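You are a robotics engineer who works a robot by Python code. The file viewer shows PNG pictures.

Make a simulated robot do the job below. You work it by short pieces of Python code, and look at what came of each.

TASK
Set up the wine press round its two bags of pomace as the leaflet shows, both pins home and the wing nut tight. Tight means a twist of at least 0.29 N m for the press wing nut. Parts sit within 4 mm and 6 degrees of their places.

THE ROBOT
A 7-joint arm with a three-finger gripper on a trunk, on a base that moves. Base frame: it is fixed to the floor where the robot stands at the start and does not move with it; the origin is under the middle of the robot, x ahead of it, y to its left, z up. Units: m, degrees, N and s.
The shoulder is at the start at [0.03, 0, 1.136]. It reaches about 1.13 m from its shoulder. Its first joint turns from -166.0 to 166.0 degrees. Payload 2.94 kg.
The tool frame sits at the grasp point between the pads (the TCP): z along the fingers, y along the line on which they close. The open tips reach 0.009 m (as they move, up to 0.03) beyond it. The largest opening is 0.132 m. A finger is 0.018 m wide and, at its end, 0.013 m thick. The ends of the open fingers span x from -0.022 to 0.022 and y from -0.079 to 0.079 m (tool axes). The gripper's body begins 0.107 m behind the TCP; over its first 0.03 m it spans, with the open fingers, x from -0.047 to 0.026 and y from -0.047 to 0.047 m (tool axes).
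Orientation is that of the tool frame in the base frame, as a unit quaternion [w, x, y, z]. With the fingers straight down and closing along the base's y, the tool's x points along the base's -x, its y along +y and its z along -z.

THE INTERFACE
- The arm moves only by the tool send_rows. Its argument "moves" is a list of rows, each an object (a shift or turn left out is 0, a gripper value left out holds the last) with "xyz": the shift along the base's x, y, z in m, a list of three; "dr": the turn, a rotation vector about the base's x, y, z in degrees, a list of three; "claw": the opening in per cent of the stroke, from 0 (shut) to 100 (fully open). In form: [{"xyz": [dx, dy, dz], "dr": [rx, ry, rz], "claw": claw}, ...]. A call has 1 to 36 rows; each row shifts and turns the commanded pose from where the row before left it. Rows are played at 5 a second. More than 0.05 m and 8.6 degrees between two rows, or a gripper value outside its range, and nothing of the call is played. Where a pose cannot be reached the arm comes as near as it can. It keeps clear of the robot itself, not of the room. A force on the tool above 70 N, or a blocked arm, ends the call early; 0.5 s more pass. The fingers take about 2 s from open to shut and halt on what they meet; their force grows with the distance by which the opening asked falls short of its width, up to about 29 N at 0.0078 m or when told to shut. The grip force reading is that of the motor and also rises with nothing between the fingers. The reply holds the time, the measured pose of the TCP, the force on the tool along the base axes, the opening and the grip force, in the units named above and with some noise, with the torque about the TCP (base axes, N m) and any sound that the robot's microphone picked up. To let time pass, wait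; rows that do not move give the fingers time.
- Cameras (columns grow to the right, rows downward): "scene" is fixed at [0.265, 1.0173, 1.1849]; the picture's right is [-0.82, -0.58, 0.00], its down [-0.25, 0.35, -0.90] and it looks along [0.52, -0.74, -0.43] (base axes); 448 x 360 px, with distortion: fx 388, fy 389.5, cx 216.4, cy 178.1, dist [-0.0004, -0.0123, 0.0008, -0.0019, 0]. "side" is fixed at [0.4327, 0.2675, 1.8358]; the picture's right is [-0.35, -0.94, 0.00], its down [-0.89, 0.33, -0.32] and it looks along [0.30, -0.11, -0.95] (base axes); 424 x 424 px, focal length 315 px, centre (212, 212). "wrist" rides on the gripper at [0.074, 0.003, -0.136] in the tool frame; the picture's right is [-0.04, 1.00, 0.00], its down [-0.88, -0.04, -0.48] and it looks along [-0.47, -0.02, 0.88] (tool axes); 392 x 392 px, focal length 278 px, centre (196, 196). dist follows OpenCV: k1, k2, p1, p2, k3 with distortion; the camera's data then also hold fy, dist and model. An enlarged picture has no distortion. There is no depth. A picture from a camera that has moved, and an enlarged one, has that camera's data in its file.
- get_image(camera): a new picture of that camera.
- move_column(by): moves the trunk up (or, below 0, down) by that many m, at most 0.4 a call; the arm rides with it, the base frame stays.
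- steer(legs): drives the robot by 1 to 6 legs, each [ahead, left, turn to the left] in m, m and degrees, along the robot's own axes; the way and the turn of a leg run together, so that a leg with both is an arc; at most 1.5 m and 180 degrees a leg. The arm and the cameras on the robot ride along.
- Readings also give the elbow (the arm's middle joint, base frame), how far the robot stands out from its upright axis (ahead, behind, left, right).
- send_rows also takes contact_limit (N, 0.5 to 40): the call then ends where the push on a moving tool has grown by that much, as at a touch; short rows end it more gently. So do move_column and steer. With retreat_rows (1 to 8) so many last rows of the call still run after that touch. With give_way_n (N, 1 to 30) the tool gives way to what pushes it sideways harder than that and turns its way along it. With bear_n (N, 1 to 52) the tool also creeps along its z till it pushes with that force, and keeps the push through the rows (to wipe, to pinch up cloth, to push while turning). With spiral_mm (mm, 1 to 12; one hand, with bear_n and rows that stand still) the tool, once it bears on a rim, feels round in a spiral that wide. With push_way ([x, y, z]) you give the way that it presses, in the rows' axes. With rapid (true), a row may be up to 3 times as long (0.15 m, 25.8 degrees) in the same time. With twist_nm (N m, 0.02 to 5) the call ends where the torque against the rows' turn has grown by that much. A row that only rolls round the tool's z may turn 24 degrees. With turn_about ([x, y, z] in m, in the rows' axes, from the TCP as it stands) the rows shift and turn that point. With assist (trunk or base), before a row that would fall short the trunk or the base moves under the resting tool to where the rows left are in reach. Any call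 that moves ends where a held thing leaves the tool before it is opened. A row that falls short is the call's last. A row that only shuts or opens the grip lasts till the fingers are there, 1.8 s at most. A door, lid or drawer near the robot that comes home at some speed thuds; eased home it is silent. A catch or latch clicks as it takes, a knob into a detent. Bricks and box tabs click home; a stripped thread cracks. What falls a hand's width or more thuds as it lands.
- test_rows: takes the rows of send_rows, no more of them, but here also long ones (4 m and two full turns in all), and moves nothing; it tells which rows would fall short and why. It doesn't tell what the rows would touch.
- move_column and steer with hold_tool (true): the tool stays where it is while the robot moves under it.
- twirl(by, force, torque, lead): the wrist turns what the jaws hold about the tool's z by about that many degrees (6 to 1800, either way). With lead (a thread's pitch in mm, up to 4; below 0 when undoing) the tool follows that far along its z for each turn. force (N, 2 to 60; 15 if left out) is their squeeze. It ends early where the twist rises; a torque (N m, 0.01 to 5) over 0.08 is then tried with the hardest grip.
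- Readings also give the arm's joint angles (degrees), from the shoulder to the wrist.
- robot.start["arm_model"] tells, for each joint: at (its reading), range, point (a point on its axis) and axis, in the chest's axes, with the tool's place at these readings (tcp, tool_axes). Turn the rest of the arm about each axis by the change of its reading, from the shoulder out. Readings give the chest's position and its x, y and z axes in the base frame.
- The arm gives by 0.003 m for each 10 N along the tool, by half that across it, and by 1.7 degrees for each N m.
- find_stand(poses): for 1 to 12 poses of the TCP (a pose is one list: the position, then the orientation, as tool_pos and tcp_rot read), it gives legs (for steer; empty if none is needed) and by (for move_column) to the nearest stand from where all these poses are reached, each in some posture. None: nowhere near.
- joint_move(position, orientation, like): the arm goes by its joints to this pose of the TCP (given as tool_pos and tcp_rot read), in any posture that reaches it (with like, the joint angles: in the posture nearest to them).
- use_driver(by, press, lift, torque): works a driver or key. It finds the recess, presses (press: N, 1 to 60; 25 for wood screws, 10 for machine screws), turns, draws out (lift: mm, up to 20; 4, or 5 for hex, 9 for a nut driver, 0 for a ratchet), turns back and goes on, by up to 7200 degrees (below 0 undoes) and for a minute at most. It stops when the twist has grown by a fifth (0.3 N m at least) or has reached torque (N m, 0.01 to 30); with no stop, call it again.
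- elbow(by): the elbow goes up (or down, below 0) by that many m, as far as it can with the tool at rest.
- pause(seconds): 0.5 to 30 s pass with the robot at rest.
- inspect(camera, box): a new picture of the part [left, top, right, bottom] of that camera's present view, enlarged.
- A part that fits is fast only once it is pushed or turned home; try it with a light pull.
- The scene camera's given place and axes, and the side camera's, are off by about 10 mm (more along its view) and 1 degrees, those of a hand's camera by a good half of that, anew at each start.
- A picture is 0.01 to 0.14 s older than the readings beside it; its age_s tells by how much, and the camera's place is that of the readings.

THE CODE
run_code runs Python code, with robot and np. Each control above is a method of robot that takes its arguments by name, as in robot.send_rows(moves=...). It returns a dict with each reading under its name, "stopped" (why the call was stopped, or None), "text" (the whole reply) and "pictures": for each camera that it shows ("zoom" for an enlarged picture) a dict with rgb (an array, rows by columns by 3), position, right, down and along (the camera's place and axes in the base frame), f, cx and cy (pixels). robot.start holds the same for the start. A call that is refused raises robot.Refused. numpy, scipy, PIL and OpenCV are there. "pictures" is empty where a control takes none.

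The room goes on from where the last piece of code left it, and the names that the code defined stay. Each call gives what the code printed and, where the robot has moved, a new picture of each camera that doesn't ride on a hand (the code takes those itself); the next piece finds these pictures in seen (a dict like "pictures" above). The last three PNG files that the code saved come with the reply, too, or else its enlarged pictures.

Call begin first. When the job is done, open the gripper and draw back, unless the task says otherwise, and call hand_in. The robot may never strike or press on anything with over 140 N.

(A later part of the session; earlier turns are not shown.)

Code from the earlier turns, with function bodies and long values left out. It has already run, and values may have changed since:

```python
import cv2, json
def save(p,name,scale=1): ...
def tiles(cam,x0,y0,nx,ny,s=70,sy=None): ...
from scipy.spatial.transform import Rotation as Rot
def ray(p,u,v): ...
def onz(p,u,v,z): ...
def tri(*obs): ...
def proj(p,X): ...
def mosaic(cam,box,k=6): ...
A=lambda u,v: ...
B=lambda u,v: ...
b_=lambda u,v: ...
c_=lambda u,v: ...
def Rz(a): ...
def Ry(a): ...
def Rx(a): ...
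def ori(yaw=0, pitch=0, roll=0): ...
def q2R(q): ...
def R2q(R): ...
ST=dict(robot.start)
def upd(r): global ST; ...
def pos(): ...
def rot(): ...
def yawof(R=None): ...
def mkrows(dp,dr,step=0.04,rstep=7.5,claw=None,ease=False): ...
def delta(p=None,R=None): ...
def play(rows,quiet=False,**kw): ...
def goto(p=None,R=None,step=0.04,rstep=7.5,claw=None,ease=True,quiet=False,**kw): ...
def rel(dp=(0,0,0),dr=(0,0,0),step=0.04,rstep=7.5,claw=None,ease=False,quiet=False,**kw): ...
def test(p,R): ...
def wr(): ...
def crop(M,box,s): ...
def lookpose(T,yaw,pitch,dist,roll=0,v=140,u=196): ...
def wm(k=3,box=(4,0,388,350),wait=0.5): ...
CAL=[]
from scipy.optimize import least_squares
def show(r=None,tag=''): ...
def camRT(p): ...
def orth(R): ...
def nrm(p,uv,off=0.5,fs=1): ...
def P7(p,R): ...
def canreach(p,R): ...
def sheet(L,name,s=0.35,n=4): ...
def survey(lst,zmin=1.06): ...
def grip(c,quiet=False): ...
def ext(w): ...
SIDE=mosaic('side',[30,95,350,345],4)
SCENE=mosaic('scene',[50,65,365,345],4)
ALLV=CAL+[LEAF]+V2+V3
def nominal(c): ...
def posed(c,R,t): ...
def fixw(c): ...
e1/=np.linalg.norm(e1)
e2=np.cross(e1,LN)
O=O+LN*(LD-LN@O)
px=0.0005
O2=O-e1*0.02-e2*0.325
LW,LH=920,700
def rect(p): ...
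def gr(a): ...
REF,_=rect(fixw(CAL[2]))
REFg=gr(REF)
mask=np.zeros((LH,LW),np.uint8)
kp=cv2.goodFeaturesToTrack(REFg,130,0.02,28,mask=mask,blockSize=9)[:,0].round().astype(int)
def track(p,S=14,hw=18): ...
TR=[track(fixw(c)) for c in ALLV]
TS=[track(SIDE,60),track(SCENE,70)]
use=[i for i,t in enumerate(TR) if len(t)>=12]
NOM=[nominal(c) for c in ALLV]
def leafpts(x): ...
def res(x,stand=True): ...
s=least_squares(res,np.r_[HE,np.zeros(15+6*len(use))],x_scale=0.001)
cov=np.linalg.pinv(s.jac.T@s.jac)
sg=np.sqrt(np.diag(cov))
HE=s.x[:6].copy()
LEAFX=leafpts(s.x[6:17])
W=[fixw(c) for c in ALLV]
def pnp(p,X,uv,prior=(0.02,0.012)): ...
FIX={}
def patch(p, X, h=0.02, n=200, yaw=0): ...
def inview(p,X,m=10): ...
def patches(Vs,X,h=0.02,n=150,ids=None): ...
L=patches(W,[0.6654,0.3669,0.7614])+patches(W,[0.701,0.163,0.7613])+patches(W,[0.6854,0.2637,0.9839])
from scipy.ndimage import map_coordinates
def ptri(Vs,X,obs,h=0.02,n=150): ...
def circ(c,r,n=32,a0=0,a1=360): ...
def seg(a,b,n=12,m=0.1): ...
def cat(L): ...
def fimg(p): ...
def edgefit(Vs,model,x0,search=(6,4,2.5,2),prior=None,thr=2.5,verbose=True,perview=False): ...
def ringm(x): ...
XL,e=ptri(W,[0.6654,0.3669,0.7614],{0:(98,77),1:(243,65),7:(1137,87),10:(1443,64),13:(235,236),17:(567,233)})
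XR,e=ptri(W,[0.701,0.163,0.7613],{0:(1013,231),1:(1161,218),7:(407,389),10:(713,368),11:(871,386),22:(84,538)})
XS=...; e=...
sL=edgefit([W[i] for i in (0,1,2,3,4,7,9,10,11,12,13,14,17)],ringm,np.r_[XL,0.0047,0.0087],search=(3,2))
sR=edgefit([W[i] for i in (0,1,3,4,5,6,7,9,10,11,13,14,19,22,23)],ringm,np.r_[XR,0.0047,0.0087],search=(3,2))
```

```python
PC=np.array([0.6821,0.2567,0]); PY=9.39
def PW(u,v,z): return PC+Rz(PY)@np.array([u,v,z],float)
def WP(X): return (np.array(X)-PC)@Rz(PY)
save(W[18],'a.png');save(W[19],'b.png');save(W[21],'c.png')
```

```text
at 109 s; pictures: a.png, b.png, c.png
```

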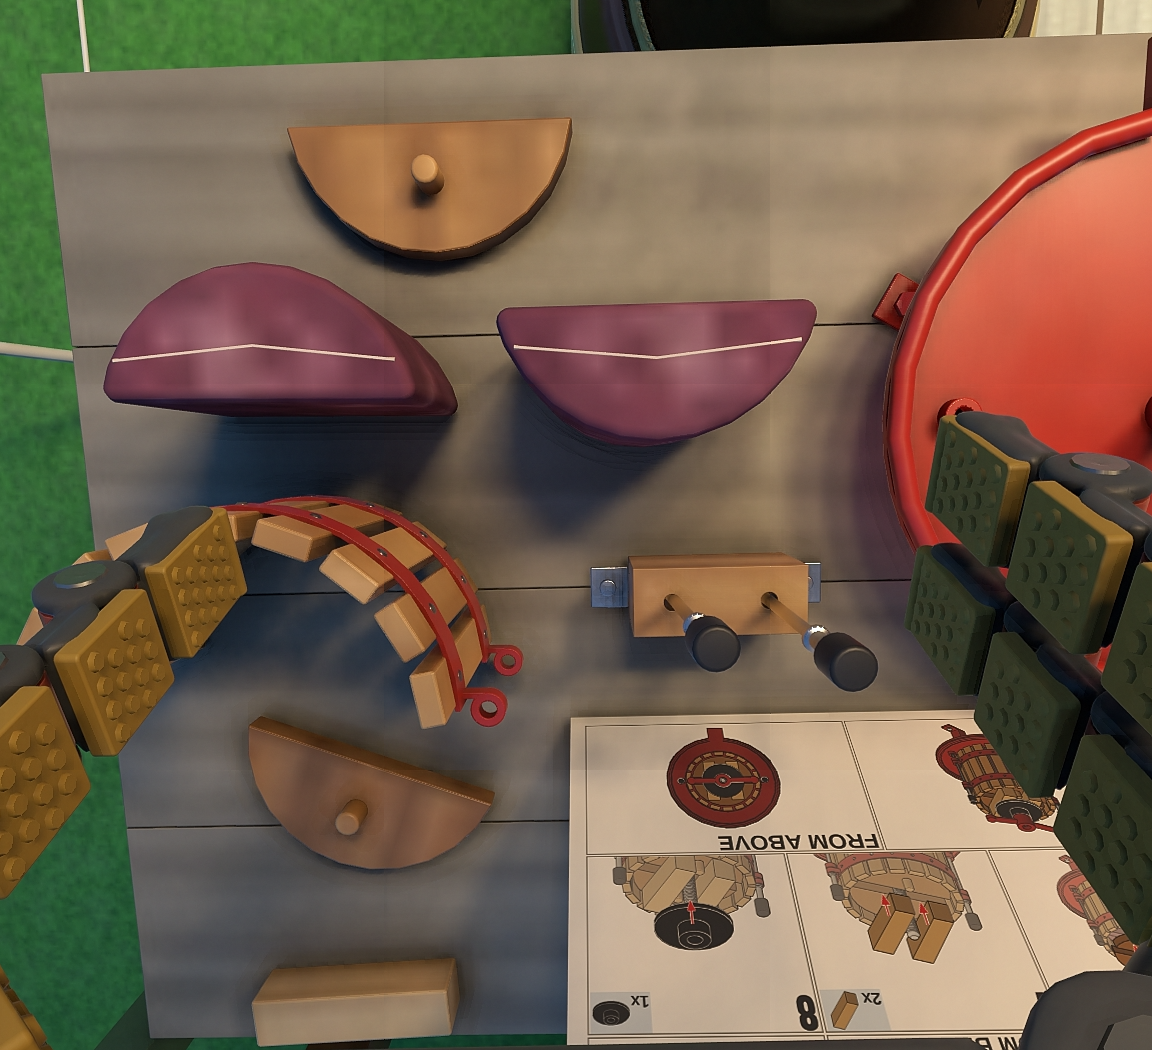

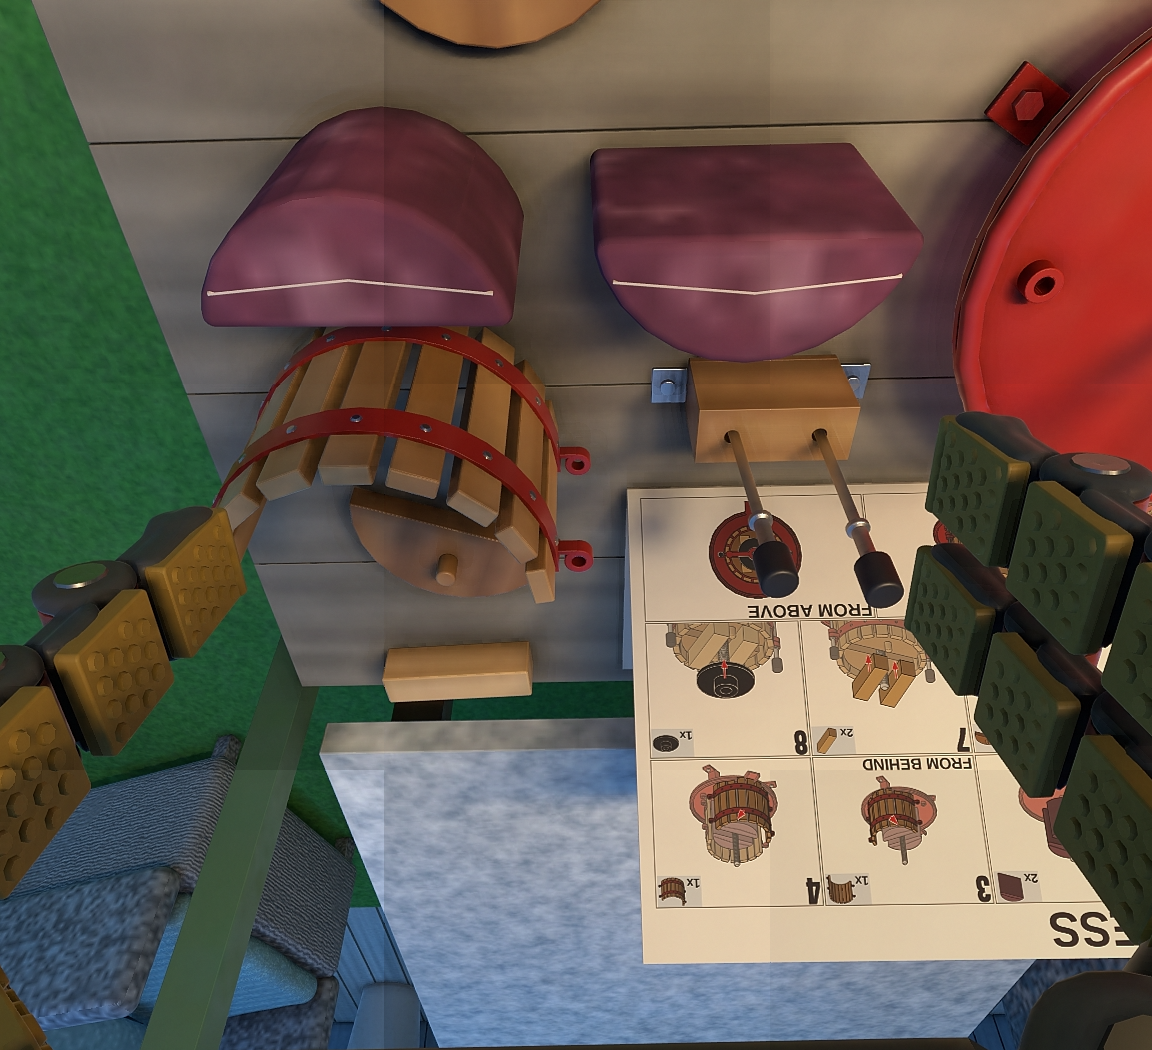

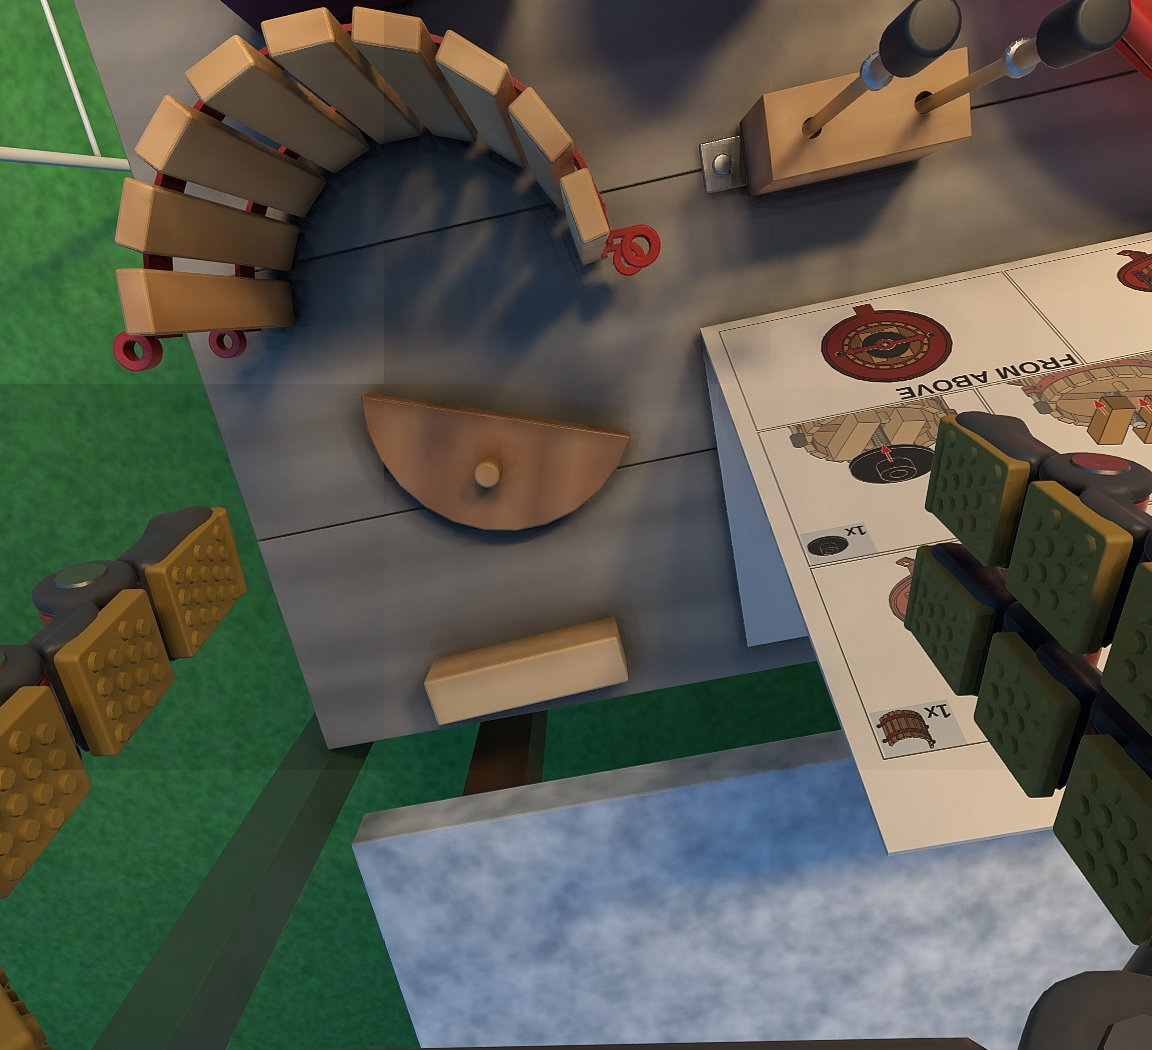

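```python
def T3(nm,**o):
    X,e=tri(*[(W[int(k[1:])],*v) for k,v in o.items()]); print(nm,X,WP(X),e); return X
b1a=T3('bag1 seam R',v18=(515,347),v19=(614,283)); b1m=T3('bag1 mid',v18=(657,357),v19=(756,293)); b1b=T3('bag1 seam L',v18=(801,339),v19=(902,276))
b2a=T3('bag2 seam R',v18=(113,360),v19=(208,294)); b2m=T3('bag2 mid',v18=(253,346),v19=(349,281)); b2b=T3('bag2 seam L',v18=(394,358),v19=(492,293))
T3('table seam end',v18=(127,828),v19=(258,563),v21=(259,540))
T3('table corner',v18=(149,1037),v19=(301,686),v21=(329,748))
T3('far knob',v18=(348,822),v19=(446,575),v21=(487,474))
T3('far plate cR',v18=(249,727),v21=(363,399))
T3('far plate cL',v18=(493,803),v21=(629,437))
T3('eye L up',v18=(489,708),v19=(580,560),v21=(638,245))
T3('eye L low',v18=(508,661),v19=(578,464),v21=(629,258))
T3('pin R top',v18=(716,649),v19=(780,584),v21=(932,5))
T3('pin L top',v18=(852,667),v19=(884,593))
T3('pin R hole',v18=(673,603),v19=(732,437),v21=(813,127))
T3('pin L hole',v18=(770,600),v19=(820,436),v21=(924,103))
T3('blk2 c1',v18=(253,1003),v19=(384,679),v21=(425,684))
T3('blk2 c2',v18=(454,991),v19=(531,669),v21=(618,639))
T3('blk2 c3',v18=(259,1045),v19=(388,702),v21=(438,724))
T3('blk2 c4',v18=(455,1033),v19=(531,694),v21=(628,680))
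save(W[20],'a.png');save(W[22],'b.png');save(W[17],'c.png')
```

```text
bag1 seam R [ 0.7028 -0.0599  0.8246] [-0.0312 -0.3158  0.8246] [0.0001, 0.0001]
bag1 mid [ 0.6987 -0.0003  0.8248] [-0.0255 -0.2563  0.8248] [0.0002, 0.0002]
bag1 seam L [0.6834 0.0579 0.8243] [-0.0312 -0.1964  0.8243] [0.0002, 0.0002]
bag2 seam R [ 0.7311 -0.2281  0.8248] [-0.0307 -0.4863  0.8248] [0.0001, 0.0001]
bag2 mid [ 0.7173 -0.1693  0.8247] [-0.0348 -0.4261  0.8247] [0.0, 0.0]
bag2 seam L [ 0.7142 -0.1099  0.8246] [-0.0282 -0.367   0.8246] [0.0002, 0.0002]
table seam end [ 1.0077 -0.275   0.6993] [ 0.2345 -0.5777  0.6993] [0.0011, 0.0015, 0.0004]
table corner [ 1.1499 -0.2534  0.6992] [ 0.3783 -0.5796  0.6992] [0.0004, 0.0006, 0.001]
far knob [ 0.9666 -0.131   0.7343] [ 0.2174 -0.4289  0.7343] [0.0004, 0.0003, 0.0002]
far plate cR [ 0.9257 -0.1985  0.7166] [ 0.166  -0.4889  0.7166] [0.0004, 0.0004]
far plate cL [ 0.953  -0.0521  0.7121] [ 0.2169 -0.3489  0.7121] [0.0007, 0.0007]
eye L up [ 0.8602 -0.0521  0.8227] [ 0.1254 -0.3337  0.8227] [0.0003, 0.0006, 0.0009]
eye L low [ 0.8605 -0.0521  0.7327] [ 0.1256 -0.3337  0.7327] [0.0001, 0.0, 0.0001]
pin R top [0.8032 0.0315 0.8903] [ 0.0828 -0.2419  0.8903] [0.0019, 0.0009, 0.0013]
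pin L top [0.8058 0.0835 0.8851] [ 0.0937 -0.191   0.8851] [0.0002, 0.0002]
pin R hole [0.8107 0.03   0.7598] [ 0.0899 -0.2446  0.7598] [0.0003, 0.0002, 0.0002]
pin L hole [0.8028 0.0792 0.7597] [ 0.0901 -0.1948  0.7597] [0.0004, 0.0004, 0.0005]
blk2 c1 [ 1.0909 -0.1771  0.7316] [ 0.3325 -0.4947  0.7316] [0.0003, 0.0007, 0.0004]
blk2 c2 [ 1.0692 -0.0606  0.7254] [ 0.3301 -0.3762  0.7254] [0.0013, 0.0004, 0.0016]
blk2 c3 [ 1.1172 -0.1721  0.7331] [ 0.3593 -0.4941  0.7331] [0.001, 0.0013, 0.0003]
blk2 c4 [ 1.0929 -0.0565  0.7313] [ 0.3542 -0.3761  0.7313] [0.0015, 0.0011, 0.0005]
at 109 s; pictures: a.png, b.png, c.png
```

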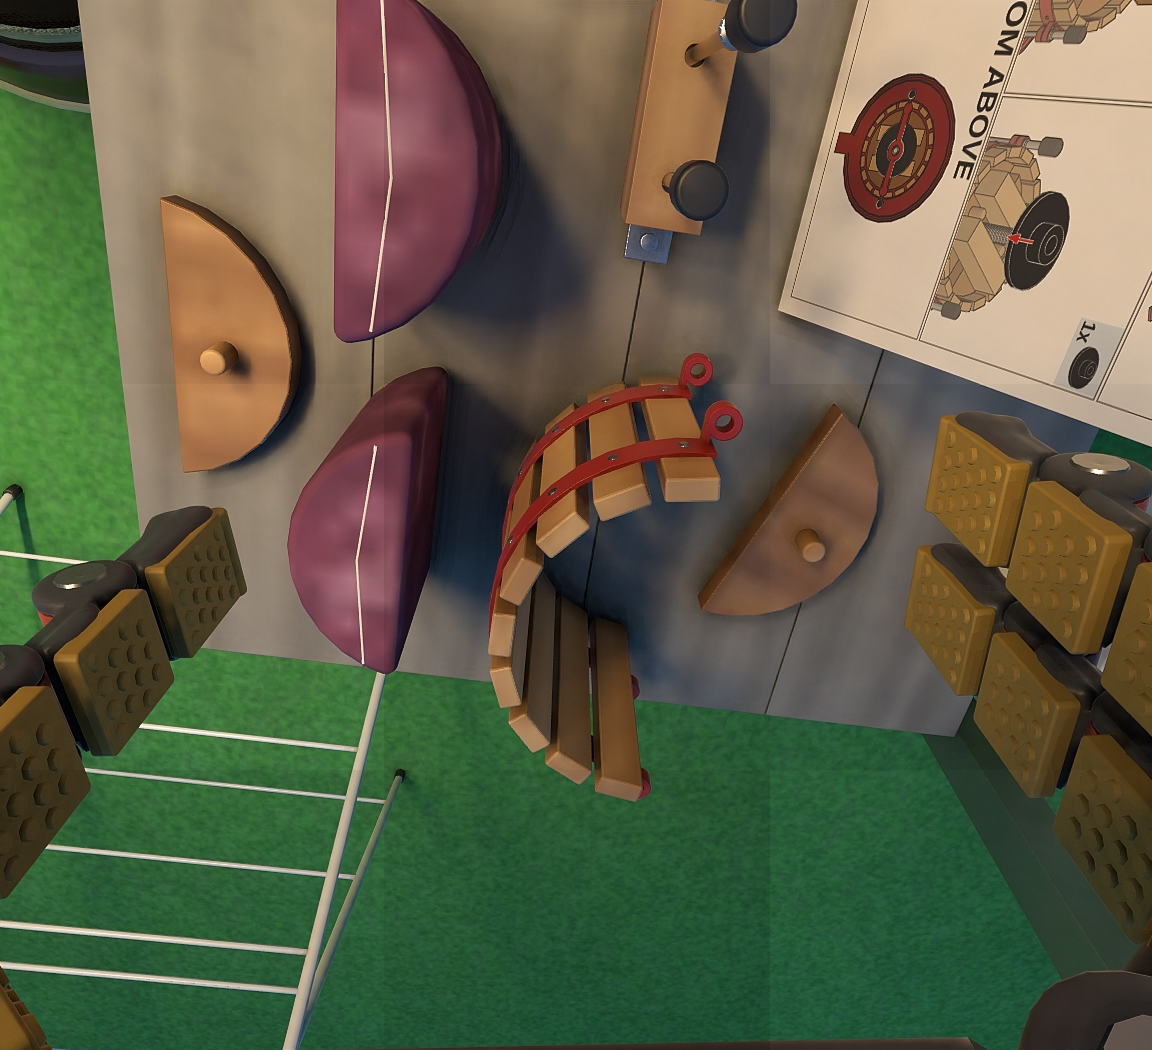

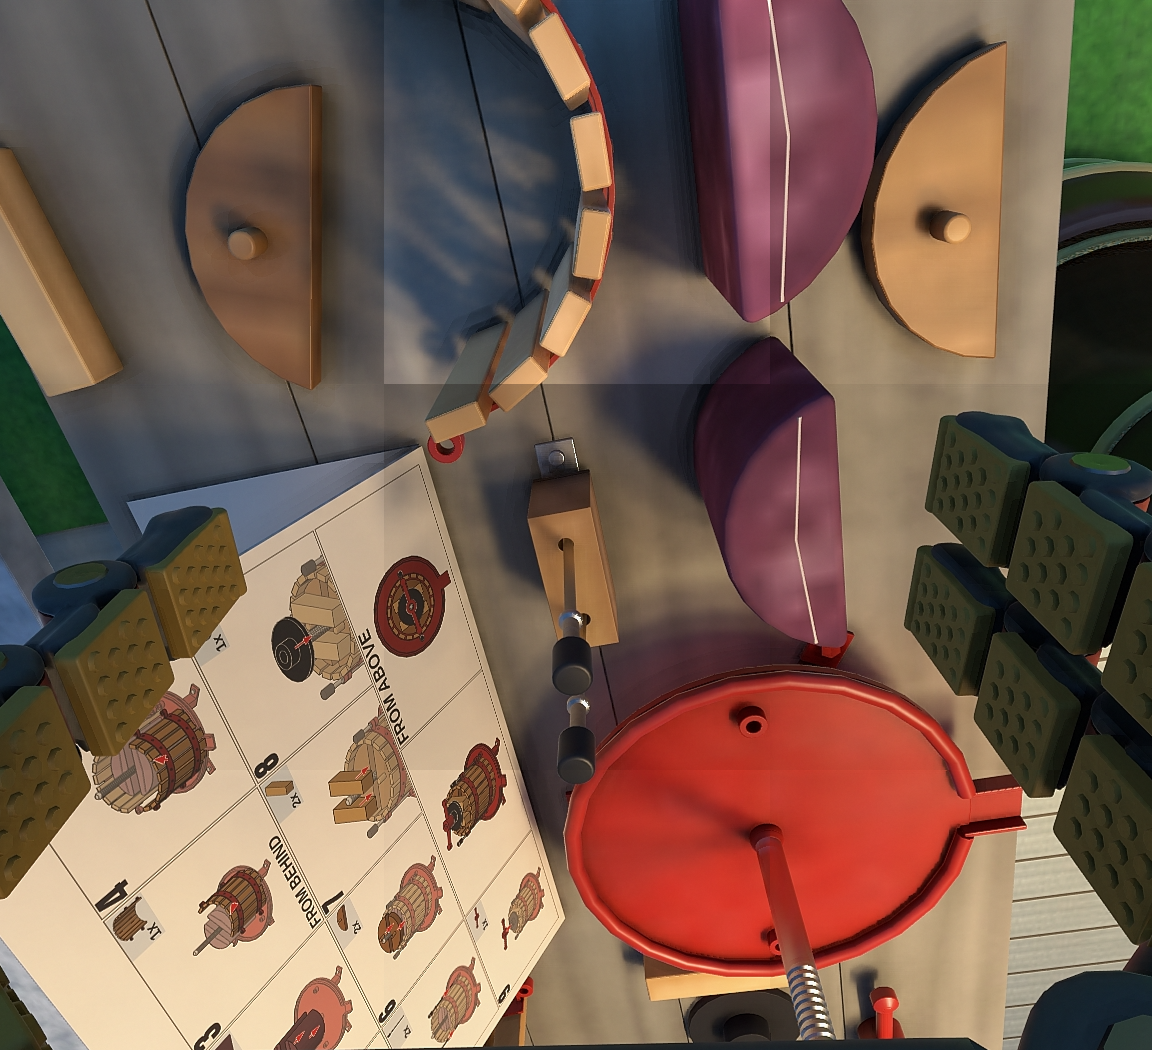

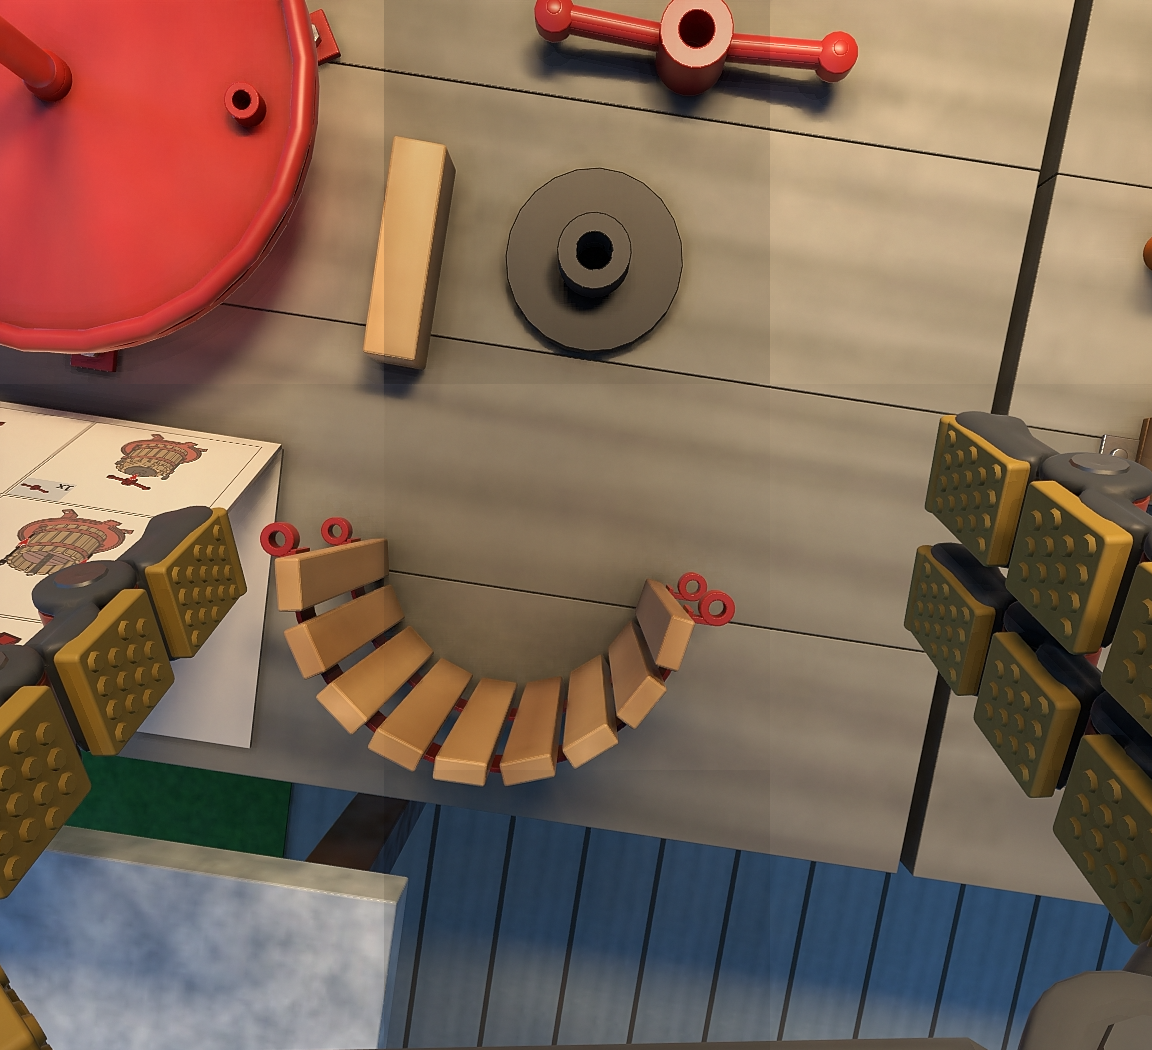

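```python
ZT=0.6997
E={}
E['LLu']=[0.828,0.663,0.832];E['LRu']=[0.863,0.458,0.822];E['LLl']=[0.828,0.663,0.742];E['LRl']=[0.863,0.458,0.732]
E['RLu']=[0.8602,-0.0521,0.8227];E['RLl']=[0.8605,-0.0521,0.7327]
E['RRu']=onz(W[21],138,349,0.8325);E['RRl']=onz(W[21],227,341,0.7425)
print(E['RRu'],E['RRl'],T3('RR',v21=(138,349),v20=(637,783)))
L=[]
for k,X in E.items():
    P=patches(W,X,0.02,120)
    for a in P: cv2.putText(a['rgb'],k,(60,14),0,0.5,(255,255,0),1)
    L+=P
sheet(L,'a.png',1,14)
```

```text
RR [ 0.8921 -0.2564  0.8311] [ 0.1235 -0.5405  0.8311] [0.0005, 0.0005]
[ 0.8918 -0.2561  0.8325] [ 0.892  -0.2568  0.7425] [ 0.8921 -0.2564  0.8311]
at 109 s; pictures: a.png
```

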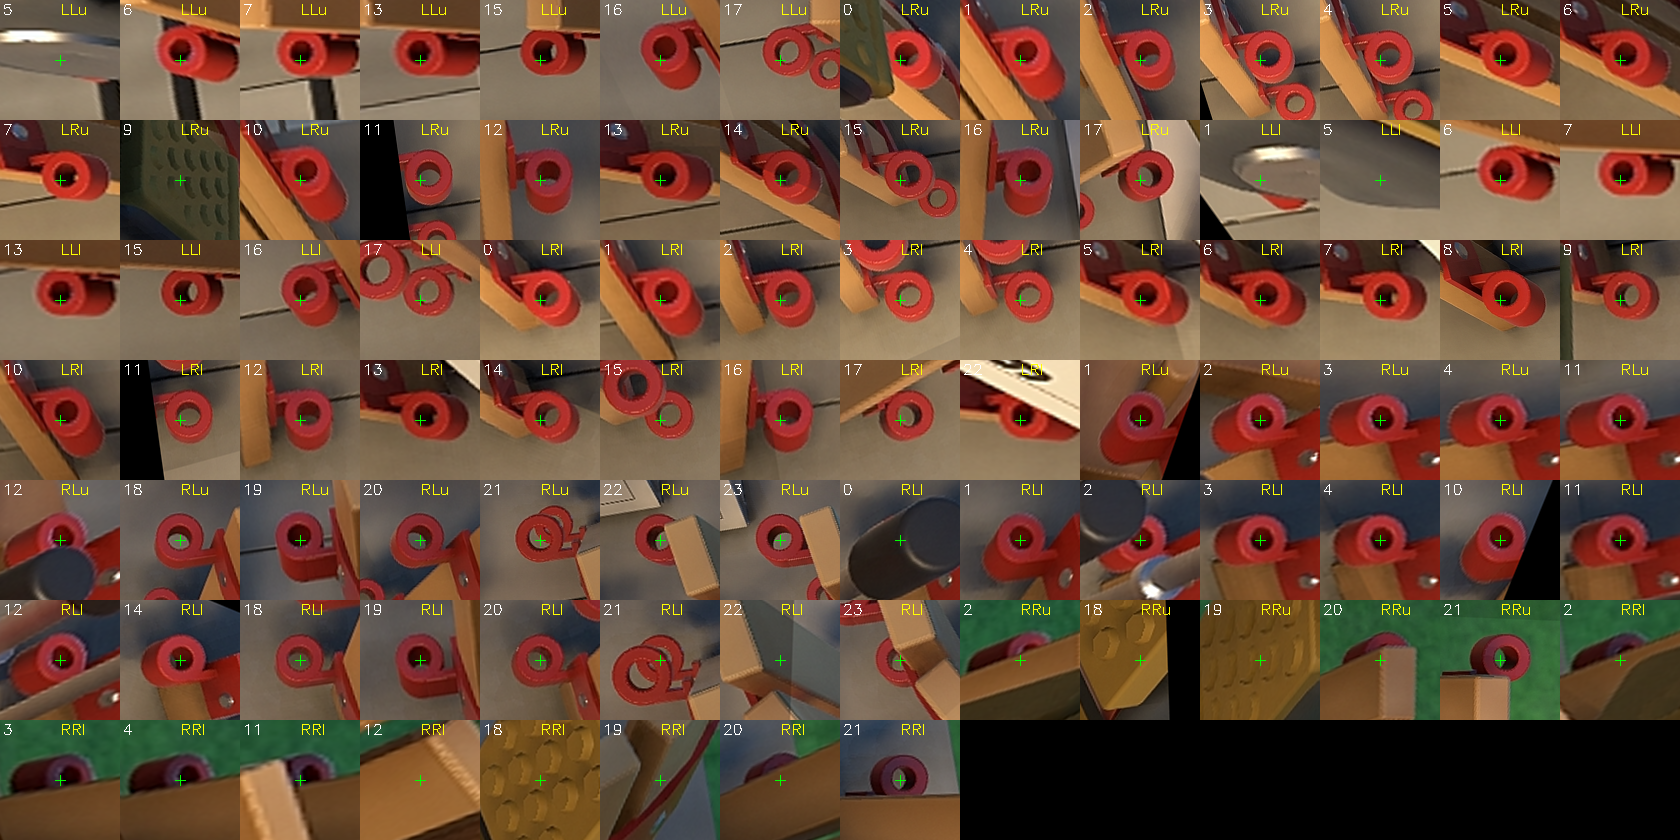

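```python
def eyefit(X,ids,Vs=None,search=(5,3,2)):
    Vs=Vs or W
    return edgefit([Vs[i] for i in ids],ringm,np.r_[X,0.0045,0.0083],search=search,prior=[1,1,1,1e-4,1e-4])
E['LLu']=eyefit([0.8312,0.6625,0.833],(6,7,13,15,16,17))
E['LLl']=eyefit([0.8305,0.6625,0.743],(6,7,13,15,16,17))
E['LRu']=eyefit([0.865,0.4555,0.823],(1,2,3,4,5,6,7,10,11,12,13,14,15,16,17))
E['LRl']=eyefit([0.865,0.4555,0.733],(0,1,2,3,4,5,6,7,8,9,10,11,12,13,14,16,17))
E['RLu']=eyefit([0.8605,-0.0521,0.823],(1,2,3,4,11,18,19,20,21,23))
E['RLl']=eyefit([0.8605,-0.0521,0.733],(1,3,4,10,11,12,14,18,19,20))
E['RRu']=edgefit([W[21]],ringm,np.r_[0.8918,-0.2561,0.833,0.0045,0.0083],prior=[1,1,1e-5,1e-4,1e-4])
for a,b in (('LLu','LRu'),('RLu','RRu')):
    d=E[a][:3]-E[b][:3];print((E[a][:3]+E[b][:3])/2,np.linalg.norm(d[:2]),np.degrees(np.arctan2(-d[0],d[1])))
```

```text
fit [0.8307 0.6605 0.8335 0.0038 0.008 ] n 386 med px 0.25
fit [0.8307 0.6603 0.7436 0.0037 0.0081] n 384 med px 0.27
fit [0.8645 0.4551 0.8232 0.0039 0.008 ] n 940 med px 0.25
fit [0.8645 0.4551 0.7333 0.0039 0.008 ] n 1070 med px 0.24
fit [ 0.8608 -0.0521  0.8233  0.0038  0.0081] n 628 med px 0.25
fit [ 0.8606 -0.0519  0.7335  0.0038  0.008 ] n 627 med px 0.23
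fit [ 0.8924 -0.2582  0.833   0.004   0.0078] n 68 med px 0.13
[0.8476 0.5578 0.8284] 0.20818251057588746 9.353754487373369
[ 0.8766 -0.1551  0.8281] 0.20851659305119927 8.71741001363766
at 109 s; pictures: none, as the robot has not moved
```

```python
HL=dict(c=np.array([0.8476,0.5578]),yaw=9.35); HR=dict(c=np.array([0.8766,-0.1551]),yaw=8.72+180)
def stavem(c,yaw,ri,ro,hw,z,ks=range(9)):
    L=[]
    for k in ks:
        R=Rz(yaw-80+20*k);o=np.r_[c[:2],z]
        q=[o+R@[ri,-hw,0],o+R@[ro,-hw,0],o+R@[ro,hw,0],o+R@[ri,hw,0]]
        L+=[seg(q[0],q[1],3,0.25),seg(q[1],q[2],6,0.15),seg(q[2],q[3],3,0.25),seg(q[3],q[0],6,0.15)]
    return cat(L)
def draw(p,P,col=(0,255,0),im=None,r=1):
    im=p['rgb'].copy() if im is None else im
    for u,v in proj(p,np.array(P).reshape(-1,3)):
        if abs(u)<1e4 and abs(v)<1e4: cv2.circle(im,(int(round((u-0.5)*8)),int(round((v-0.5)*8))),int(r*8),col,-1,cv2.LINE_AA,3)
    return im
print(T3('stave corner',v18=(421,727),v19=(538,602),v20=(666,500),v21=(584,247)))
def topgrid(p,X,h,n,yaw=0,step=0.01):
    a=patch(p,X,h,n,yaw).copy();b=a.copy()
    k=int(h/step)
    for i in range(-k,k+1):
        t=int(round(n/2+i*step*n/2/h-0.5));col=(0,255,0) if i==0 else ((255,255,0) if i%5==0 else (255,255,255))
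        cv2.line(b,(t,0),(t,n),col,1);cv2.line(b,(0,t),(n,t),col,1)
    return cv2.addWeighted(a,0.7,b,0.3,0)
save(np.hstack([topgrid(W[i],np.r_[HR['c'],0.853],0.11,660,HR['yaw']) for i in (21,20)]),'a.png')
save(np.vstack([np.hstack([topgrid(W[i],np.r_[b[:2],0.822],0.08,480,PY+y) for i in (18,20,22)]) for b,y in (((b1a+b1b)/2,0),((b2a+b2b)/2,-1.2))]),'b.png')
```

```text
stave corner [ 0.8539 -0.0758  0.8631] [ 0.1152 -0.3561  0.8631] [0.0051, 0.0022, 0.0152, 0.0089]
[ 0.8539 -0.0758  0.8631]
at 109 s; pictures: a.png, b.png
```

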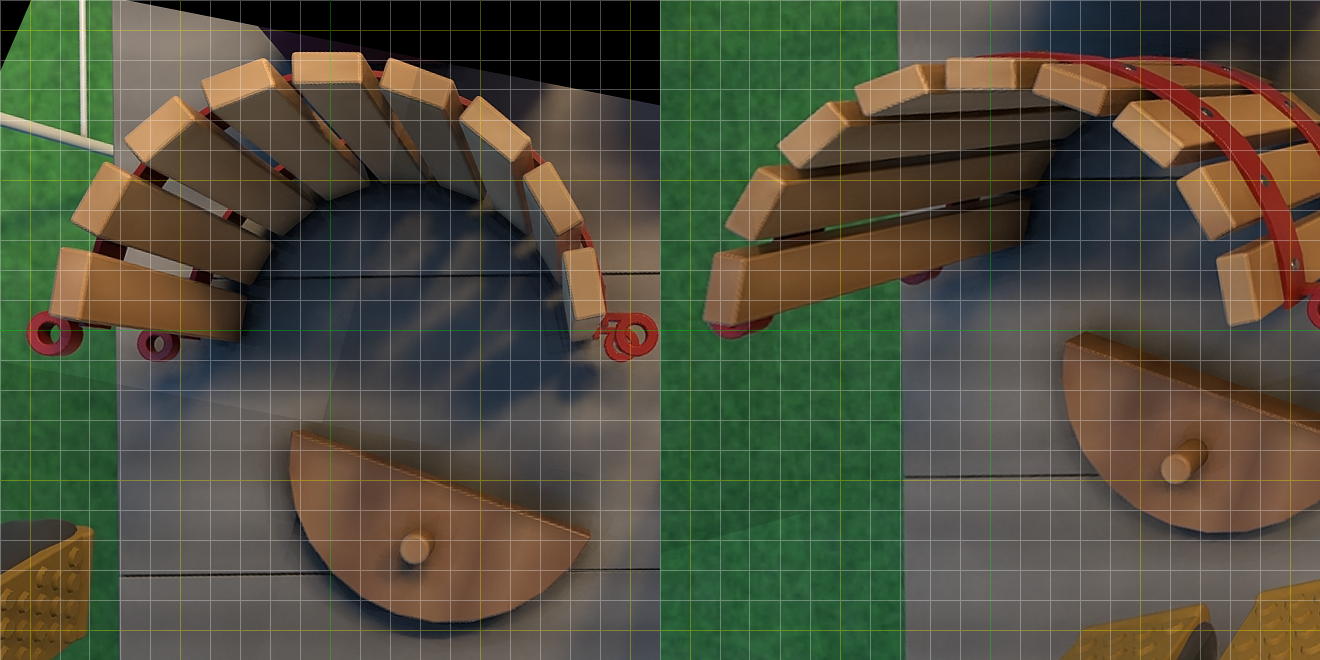

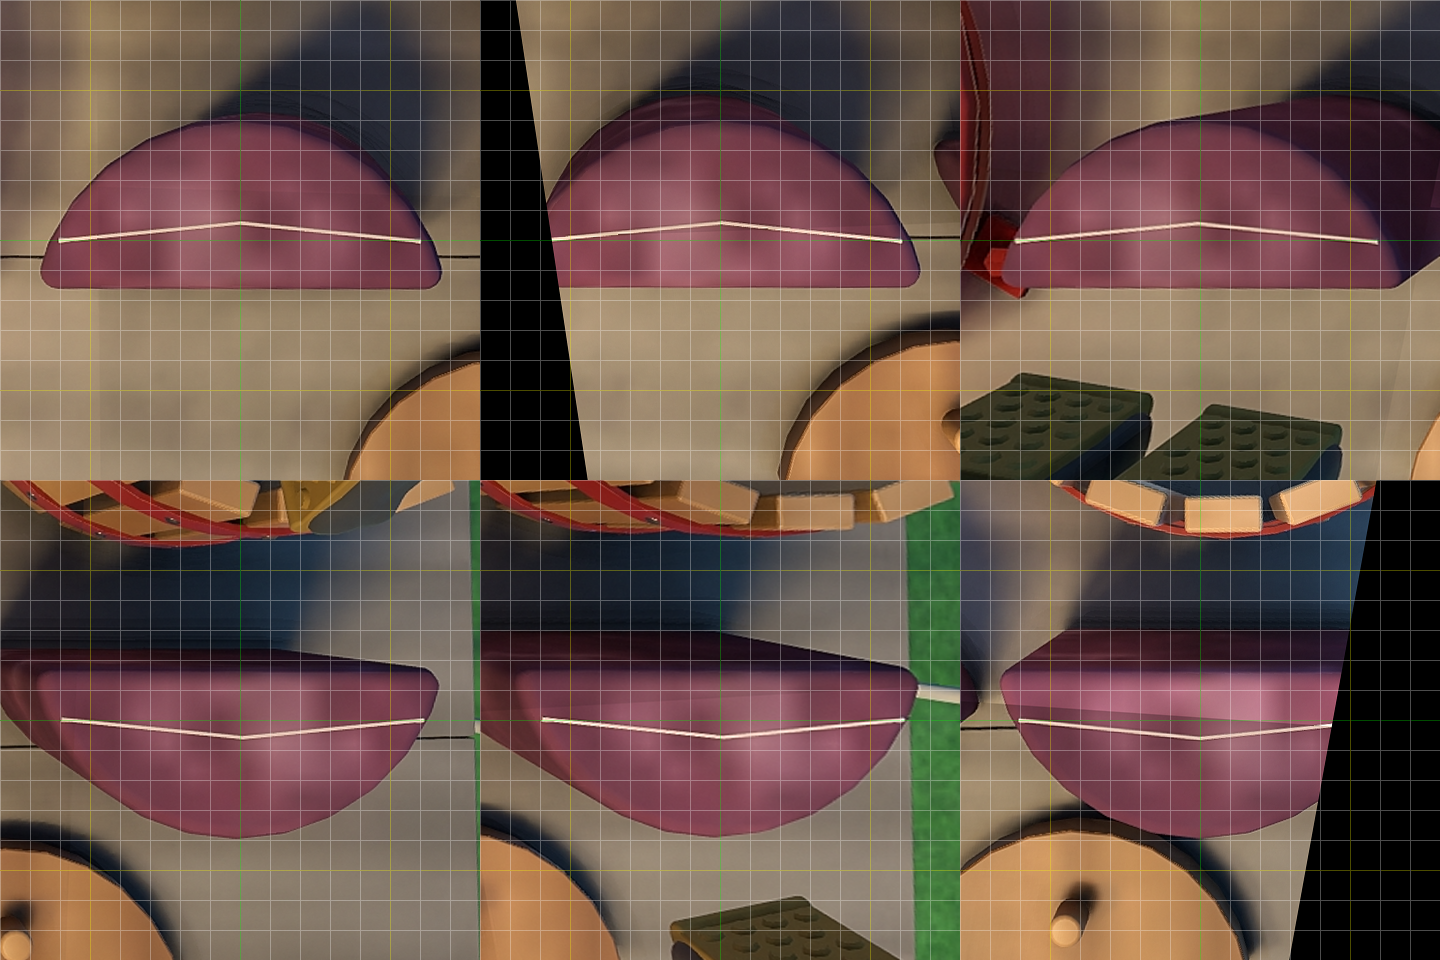

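```python
x=edgefit([W[i] for i in (18,19,20,21,22,23)],lambda x:stavem(x[:2],x[2]*100,*x[3:7]),np.r_[HR['c'],HR['yaw']/100,0.08,0.09,0.0115,0.858],search=(8,5,3,2))
x=edgefit([W[i] for i in (15,16,17,12,13,6,7)],lambda x:stavem(x[:2],x[2]*100,*x[3:7]),np.r_[HL['c'],HL['yaw']/100,0.08,0.09,0.0115,0.858],search=(8,5,3,2))
# bag arcs
for nm,m_,yaw,ids in (('b1',(b1a+b1b)/2,PY,(18,22,23)),('b2',(b2a+b2b)/2,PY-1.2+180,(18,20,22))):
    def bm(x):
        R=Rz(yaw);c=np.r_[m_[:2],x[3]]+R@[x[0],0,0]
        return cat([circ(c,x[1],30,yaw-65,yaw+65),seg(np.r_[m_[:2],x[3]]+R@[x[2],-0.06,0],np.r_[m_[:2],x[3]]+R@[x[2],0.06,0])])
    x=edgefit([W[i] for i in ids],bm,[-0.031,0.0705,-0.016,0.819],search=(4,3,2),prior=[1,1,1,0.003])
def withcam(p,nm): return posed(p,*FIX[nm])
z=mosaic('scene',[190,160,330,245],6);z=withcam(z,'scene')
im=draw(z,np.vstack([circ(sL[:3],0.0085)[0],circ(sR[:3],0.0085)[0],circ(np.r_[sL[:2],0.757],0.0085)[0],circ(np.r_[sR[:2],0.757],0.0085)[0],circ(PC+[0,0,0.757],0.0115)[0],circ(PC+[0,0,0.757],0.13,200)[0]]),r=0.6)
save(im,'a.png',2)
```

```text
fit [ 0.8764 -0.1545  1.8881  0.0802  0.0906  0.0114  0.8589] n 776 med px 0.26
fit [0.8474 0.5577 0.0943 0.0802 0.0907 0.0114 0.8584] n 1079 med px 0.25
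fit [-0.0298  0.069  -0.0163  0.8225] n 117 med px 0.25
fit [-0.0305  0.0702 -0.0159  0.8202] n 120 med px 0.27
at 109 s; pictures: a.png
```

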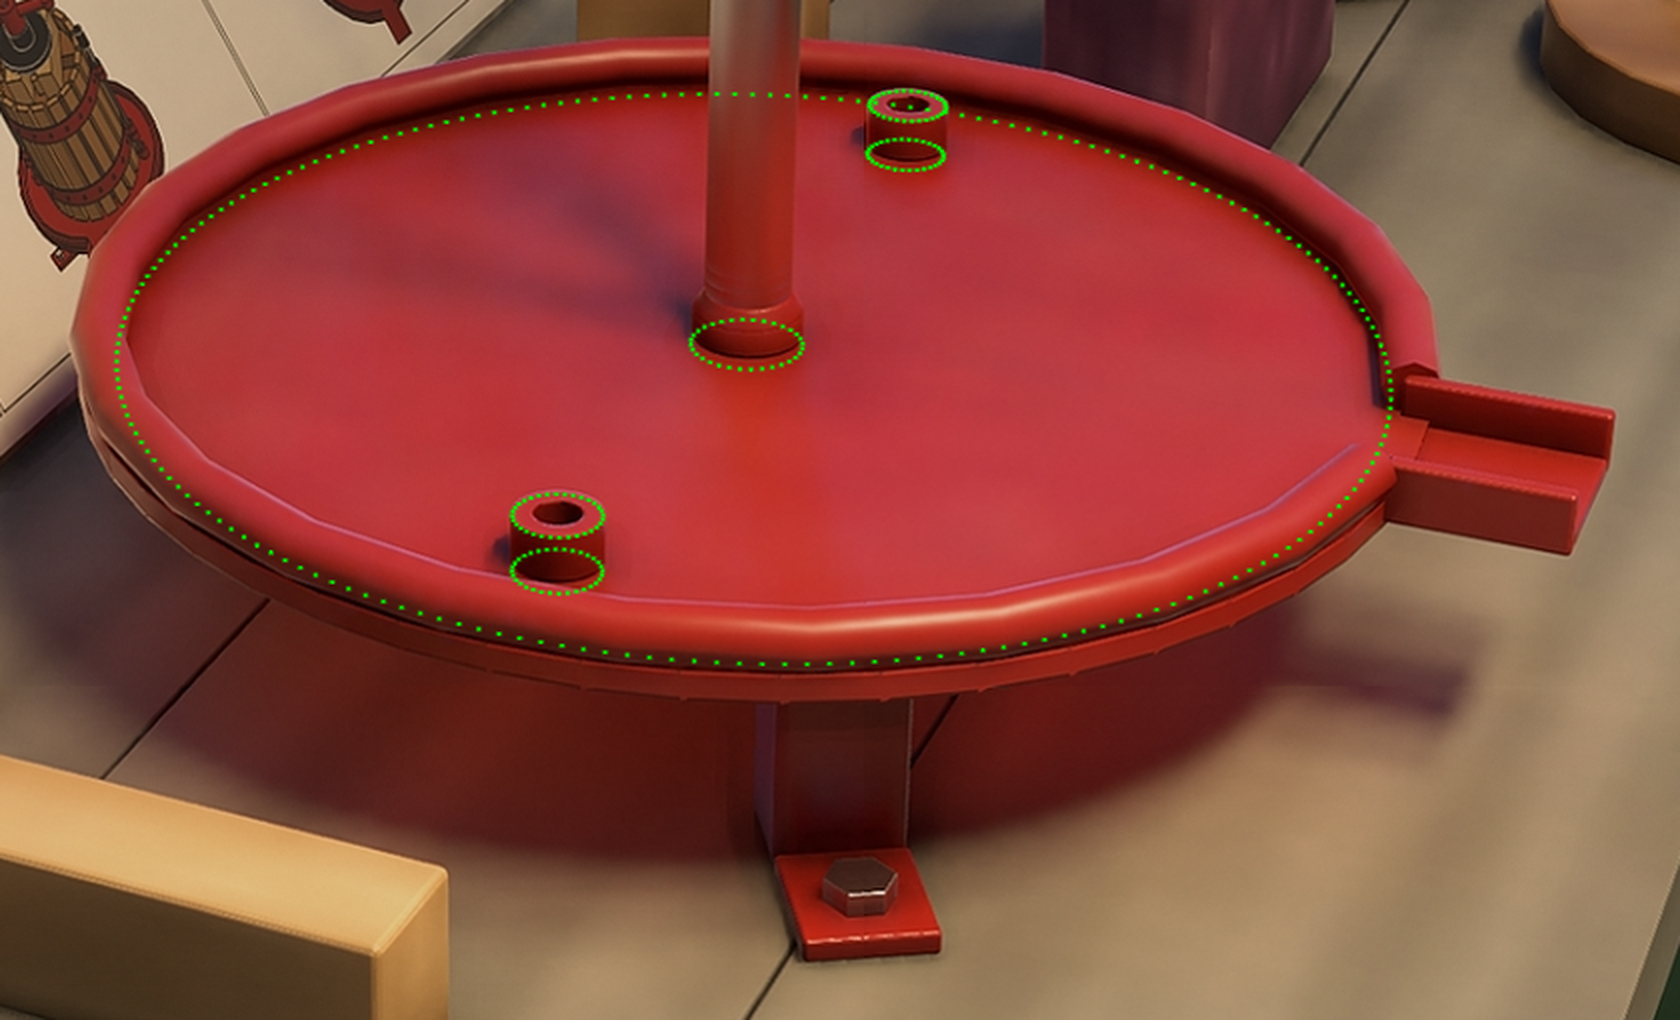

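```python
ZF=0.7597
def claw(w): return float(np.clip(w/0.132*100,0,100))
def turnto(yaw,p=None,**kw):
    # turn about the vertical by the signed way given by unwrapped yaw from joint 7
    j=ST['joint angles']; cur=yawof(); est=-(j[0]+j[6]); cur+=360*round((est-cur)/360)
    d=yaw-cur; dp=np.zeros(3) if p is None else np.array(p)-pos()
    return play(mkrows(dp,np.array([0,0,d]),0.04,8,ease=True),**kw)
def fine(p,R,n=2,tol=0.0006,rtol=0.25):
    for i in range(n):
        dp,dr=delta(p,R)
        if np.linalg.norm(dp)<tol and np.linalg.norm(dr)<rtol: break
        play(mkrows(dp,dr,0.01,2)+[{}],quiet=True)
    show()
def wv(k=3,box=(4,0,388,350),wait=0.5): return fixw(wm(k,box,wait))
B1=(b1a+b1b)/2; g1=B1+Rz(PY)@[0.0118,0,0]
turnto(PY-90,[g1[0],g1[1],1.0])
goto([g1[0],g1[1],0.89],ori(PY-90),claw=claw(0.078))
fine([g1[0],g1[1],0.89],ori(PY-90))
v=wv(2,(0,0,388,388)); save(draw(v,[b1a,b1m,b1b],r=2),'a.png')
```

```text
t 115.6 pos [0.7059, 0.0014, 1.0] yaw -80.7 z [-0.018  0.084 -0.996] F [0.4, -0.5, 0.3] M [0.04, 0.01, -0.05] w 0.1319 g 0.0 J [21, 8, 29, 95, 6, 51, 56]  
 t 117.2 pos [0.7043, 0.0009, 0.8916] yaw -80.4 z [ 0.004 -0.001 -1.   ] F [-0.1, 0.5, 0.2] M [0.0, -0.02, 0.0] w 0.0779 g 0.0 J [19, 13, 36, 96, 1, 36, 60]  
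 t 118.1 pos [0.7049, 0.001, 0.8898] yaw -80.9 z [ 0.001  0.004 -1.   ] F [0.2, 1.1, 0.3] M [0.01, -0.01, 0.03] w 0.0779 g 0.0 J [19, 13, 36, 96, 2, 36, 61]
at 119 s; pictures: scene, side, a.png
```

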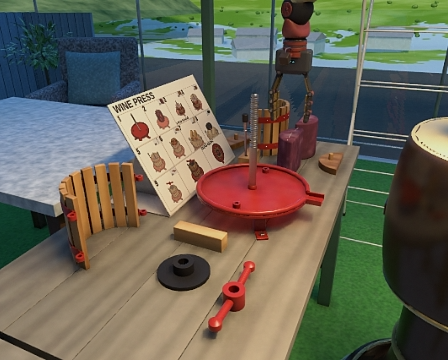

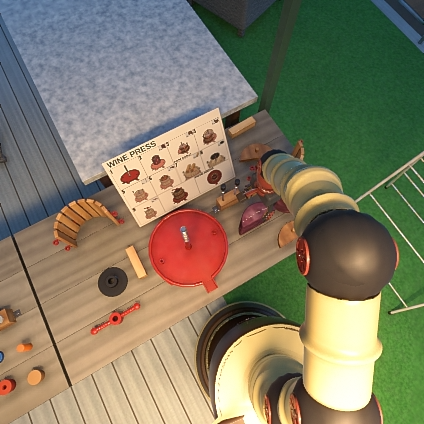

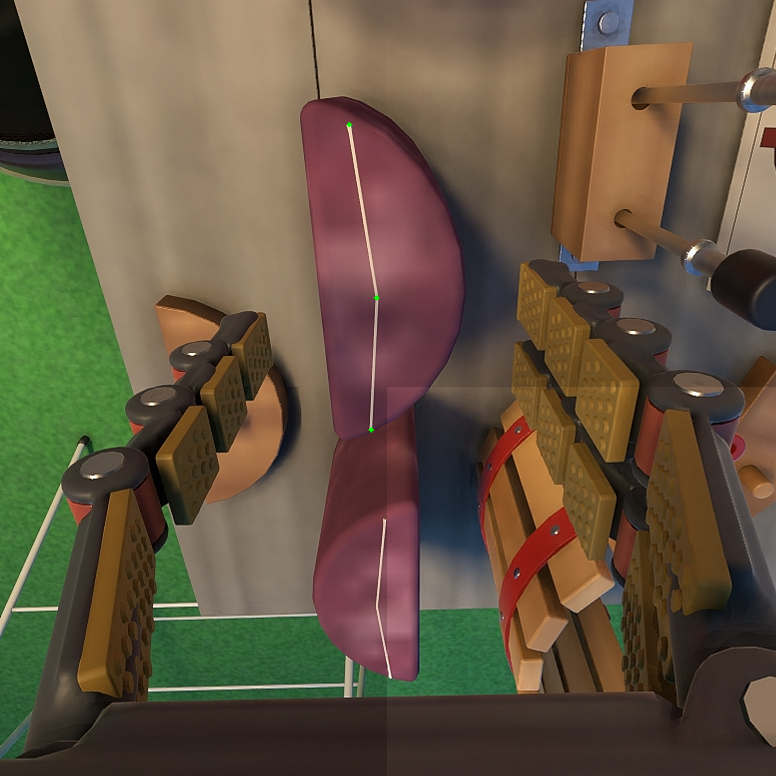

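```python
def meanF(t=1.0):
    r=upd(robot.pause(seconds=t)); return np.array(r['mean force'])
def close(w,n=2):
    return play([{'claw':claw(w)}]+[{}]*n)
r=goto([g1[0],g1[1],0.8145],ori(PY-90),step=0.02,contact_limit=6)
fine([g1[0],g1[1],0.8145],ori(PY-90))
close(0.060); close(0.049)
print(meanF())
v=wv(2,(0,0,388,388)); save(draw(v,[b1a,b1m,b1b],r=2),'a.png'); GP=(pos(),rot())
rel([0,0,0.02],step=0.007); print(meanF(),ST['moment'])
v=wv(2,(0,0,388,388)); save(draw(v,np.array([b1a,b1m,b1b])+pos()-GP[0],r=2),'b.png')
```

```text
t 122.1 pos [0.7043, 0.0014, 0.8147] yaw -80.8 z [-0.003 -0.    -1.   ] F [0.1, -0.4, -0.1] M [0.02, 0.02, -0.01] w 0.0779 g 0.0 J [19, 20, 39, 93, 2, 29, 60]  
 t 123.1 pos [0.7043, 0.0008, 0.8148] yaw -80.7 z [ 0.001  0.002 -1.   ] F [0.6, 0.0, 0.2] M [0.0, 0.03, 0.01] w 0.0779 g 0.0 J [19, 20, 39, 93, 2, 28, 60]  
 t 124.3 pos [0.7043, 0.0003, 0.8145] yaw -80.7 z [ 0.003  0.    -1.   ] F [0.2, 0.4, -0.5] M [-0.02, 0.02, -0.01] w 0.06 g 0.1 J [19, 20, 39, 93, 2, 28, 60]  ['mean force: [0.11, 0.18, 0.28]']
 t 125.9 pos [0.7057, 0.0005, 0.8154] yaw -80.7 z [ 0.006 -0.002 -1.   ] F [-1.1, 1.7, 0.9] M [0.19, -0.16, 0.02] w 0.0573 g 28.2 J [19, 19, 39, 93, 2, 28, 60]  ['mean force: [-0.37, 0.43, 0.55]']
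[-1.04  2.31  0.94]
 t 128.5 pos [0.7029, 0.0018, 0.8329] yaw -80.7 z [-0.003 -0.    -1.   ] F [-1.0, -0.3, -7.0] M [0.01, -0.06, -0.01] w 0.0573 g 28.0 J [19, 18, 38, 94, 1, 30, 61]  
[ 0.04 -0.19 -7.24] [0.02, -0.02, 0.0]
at 130 s; pictures: scene, side, a.png, b.png
```

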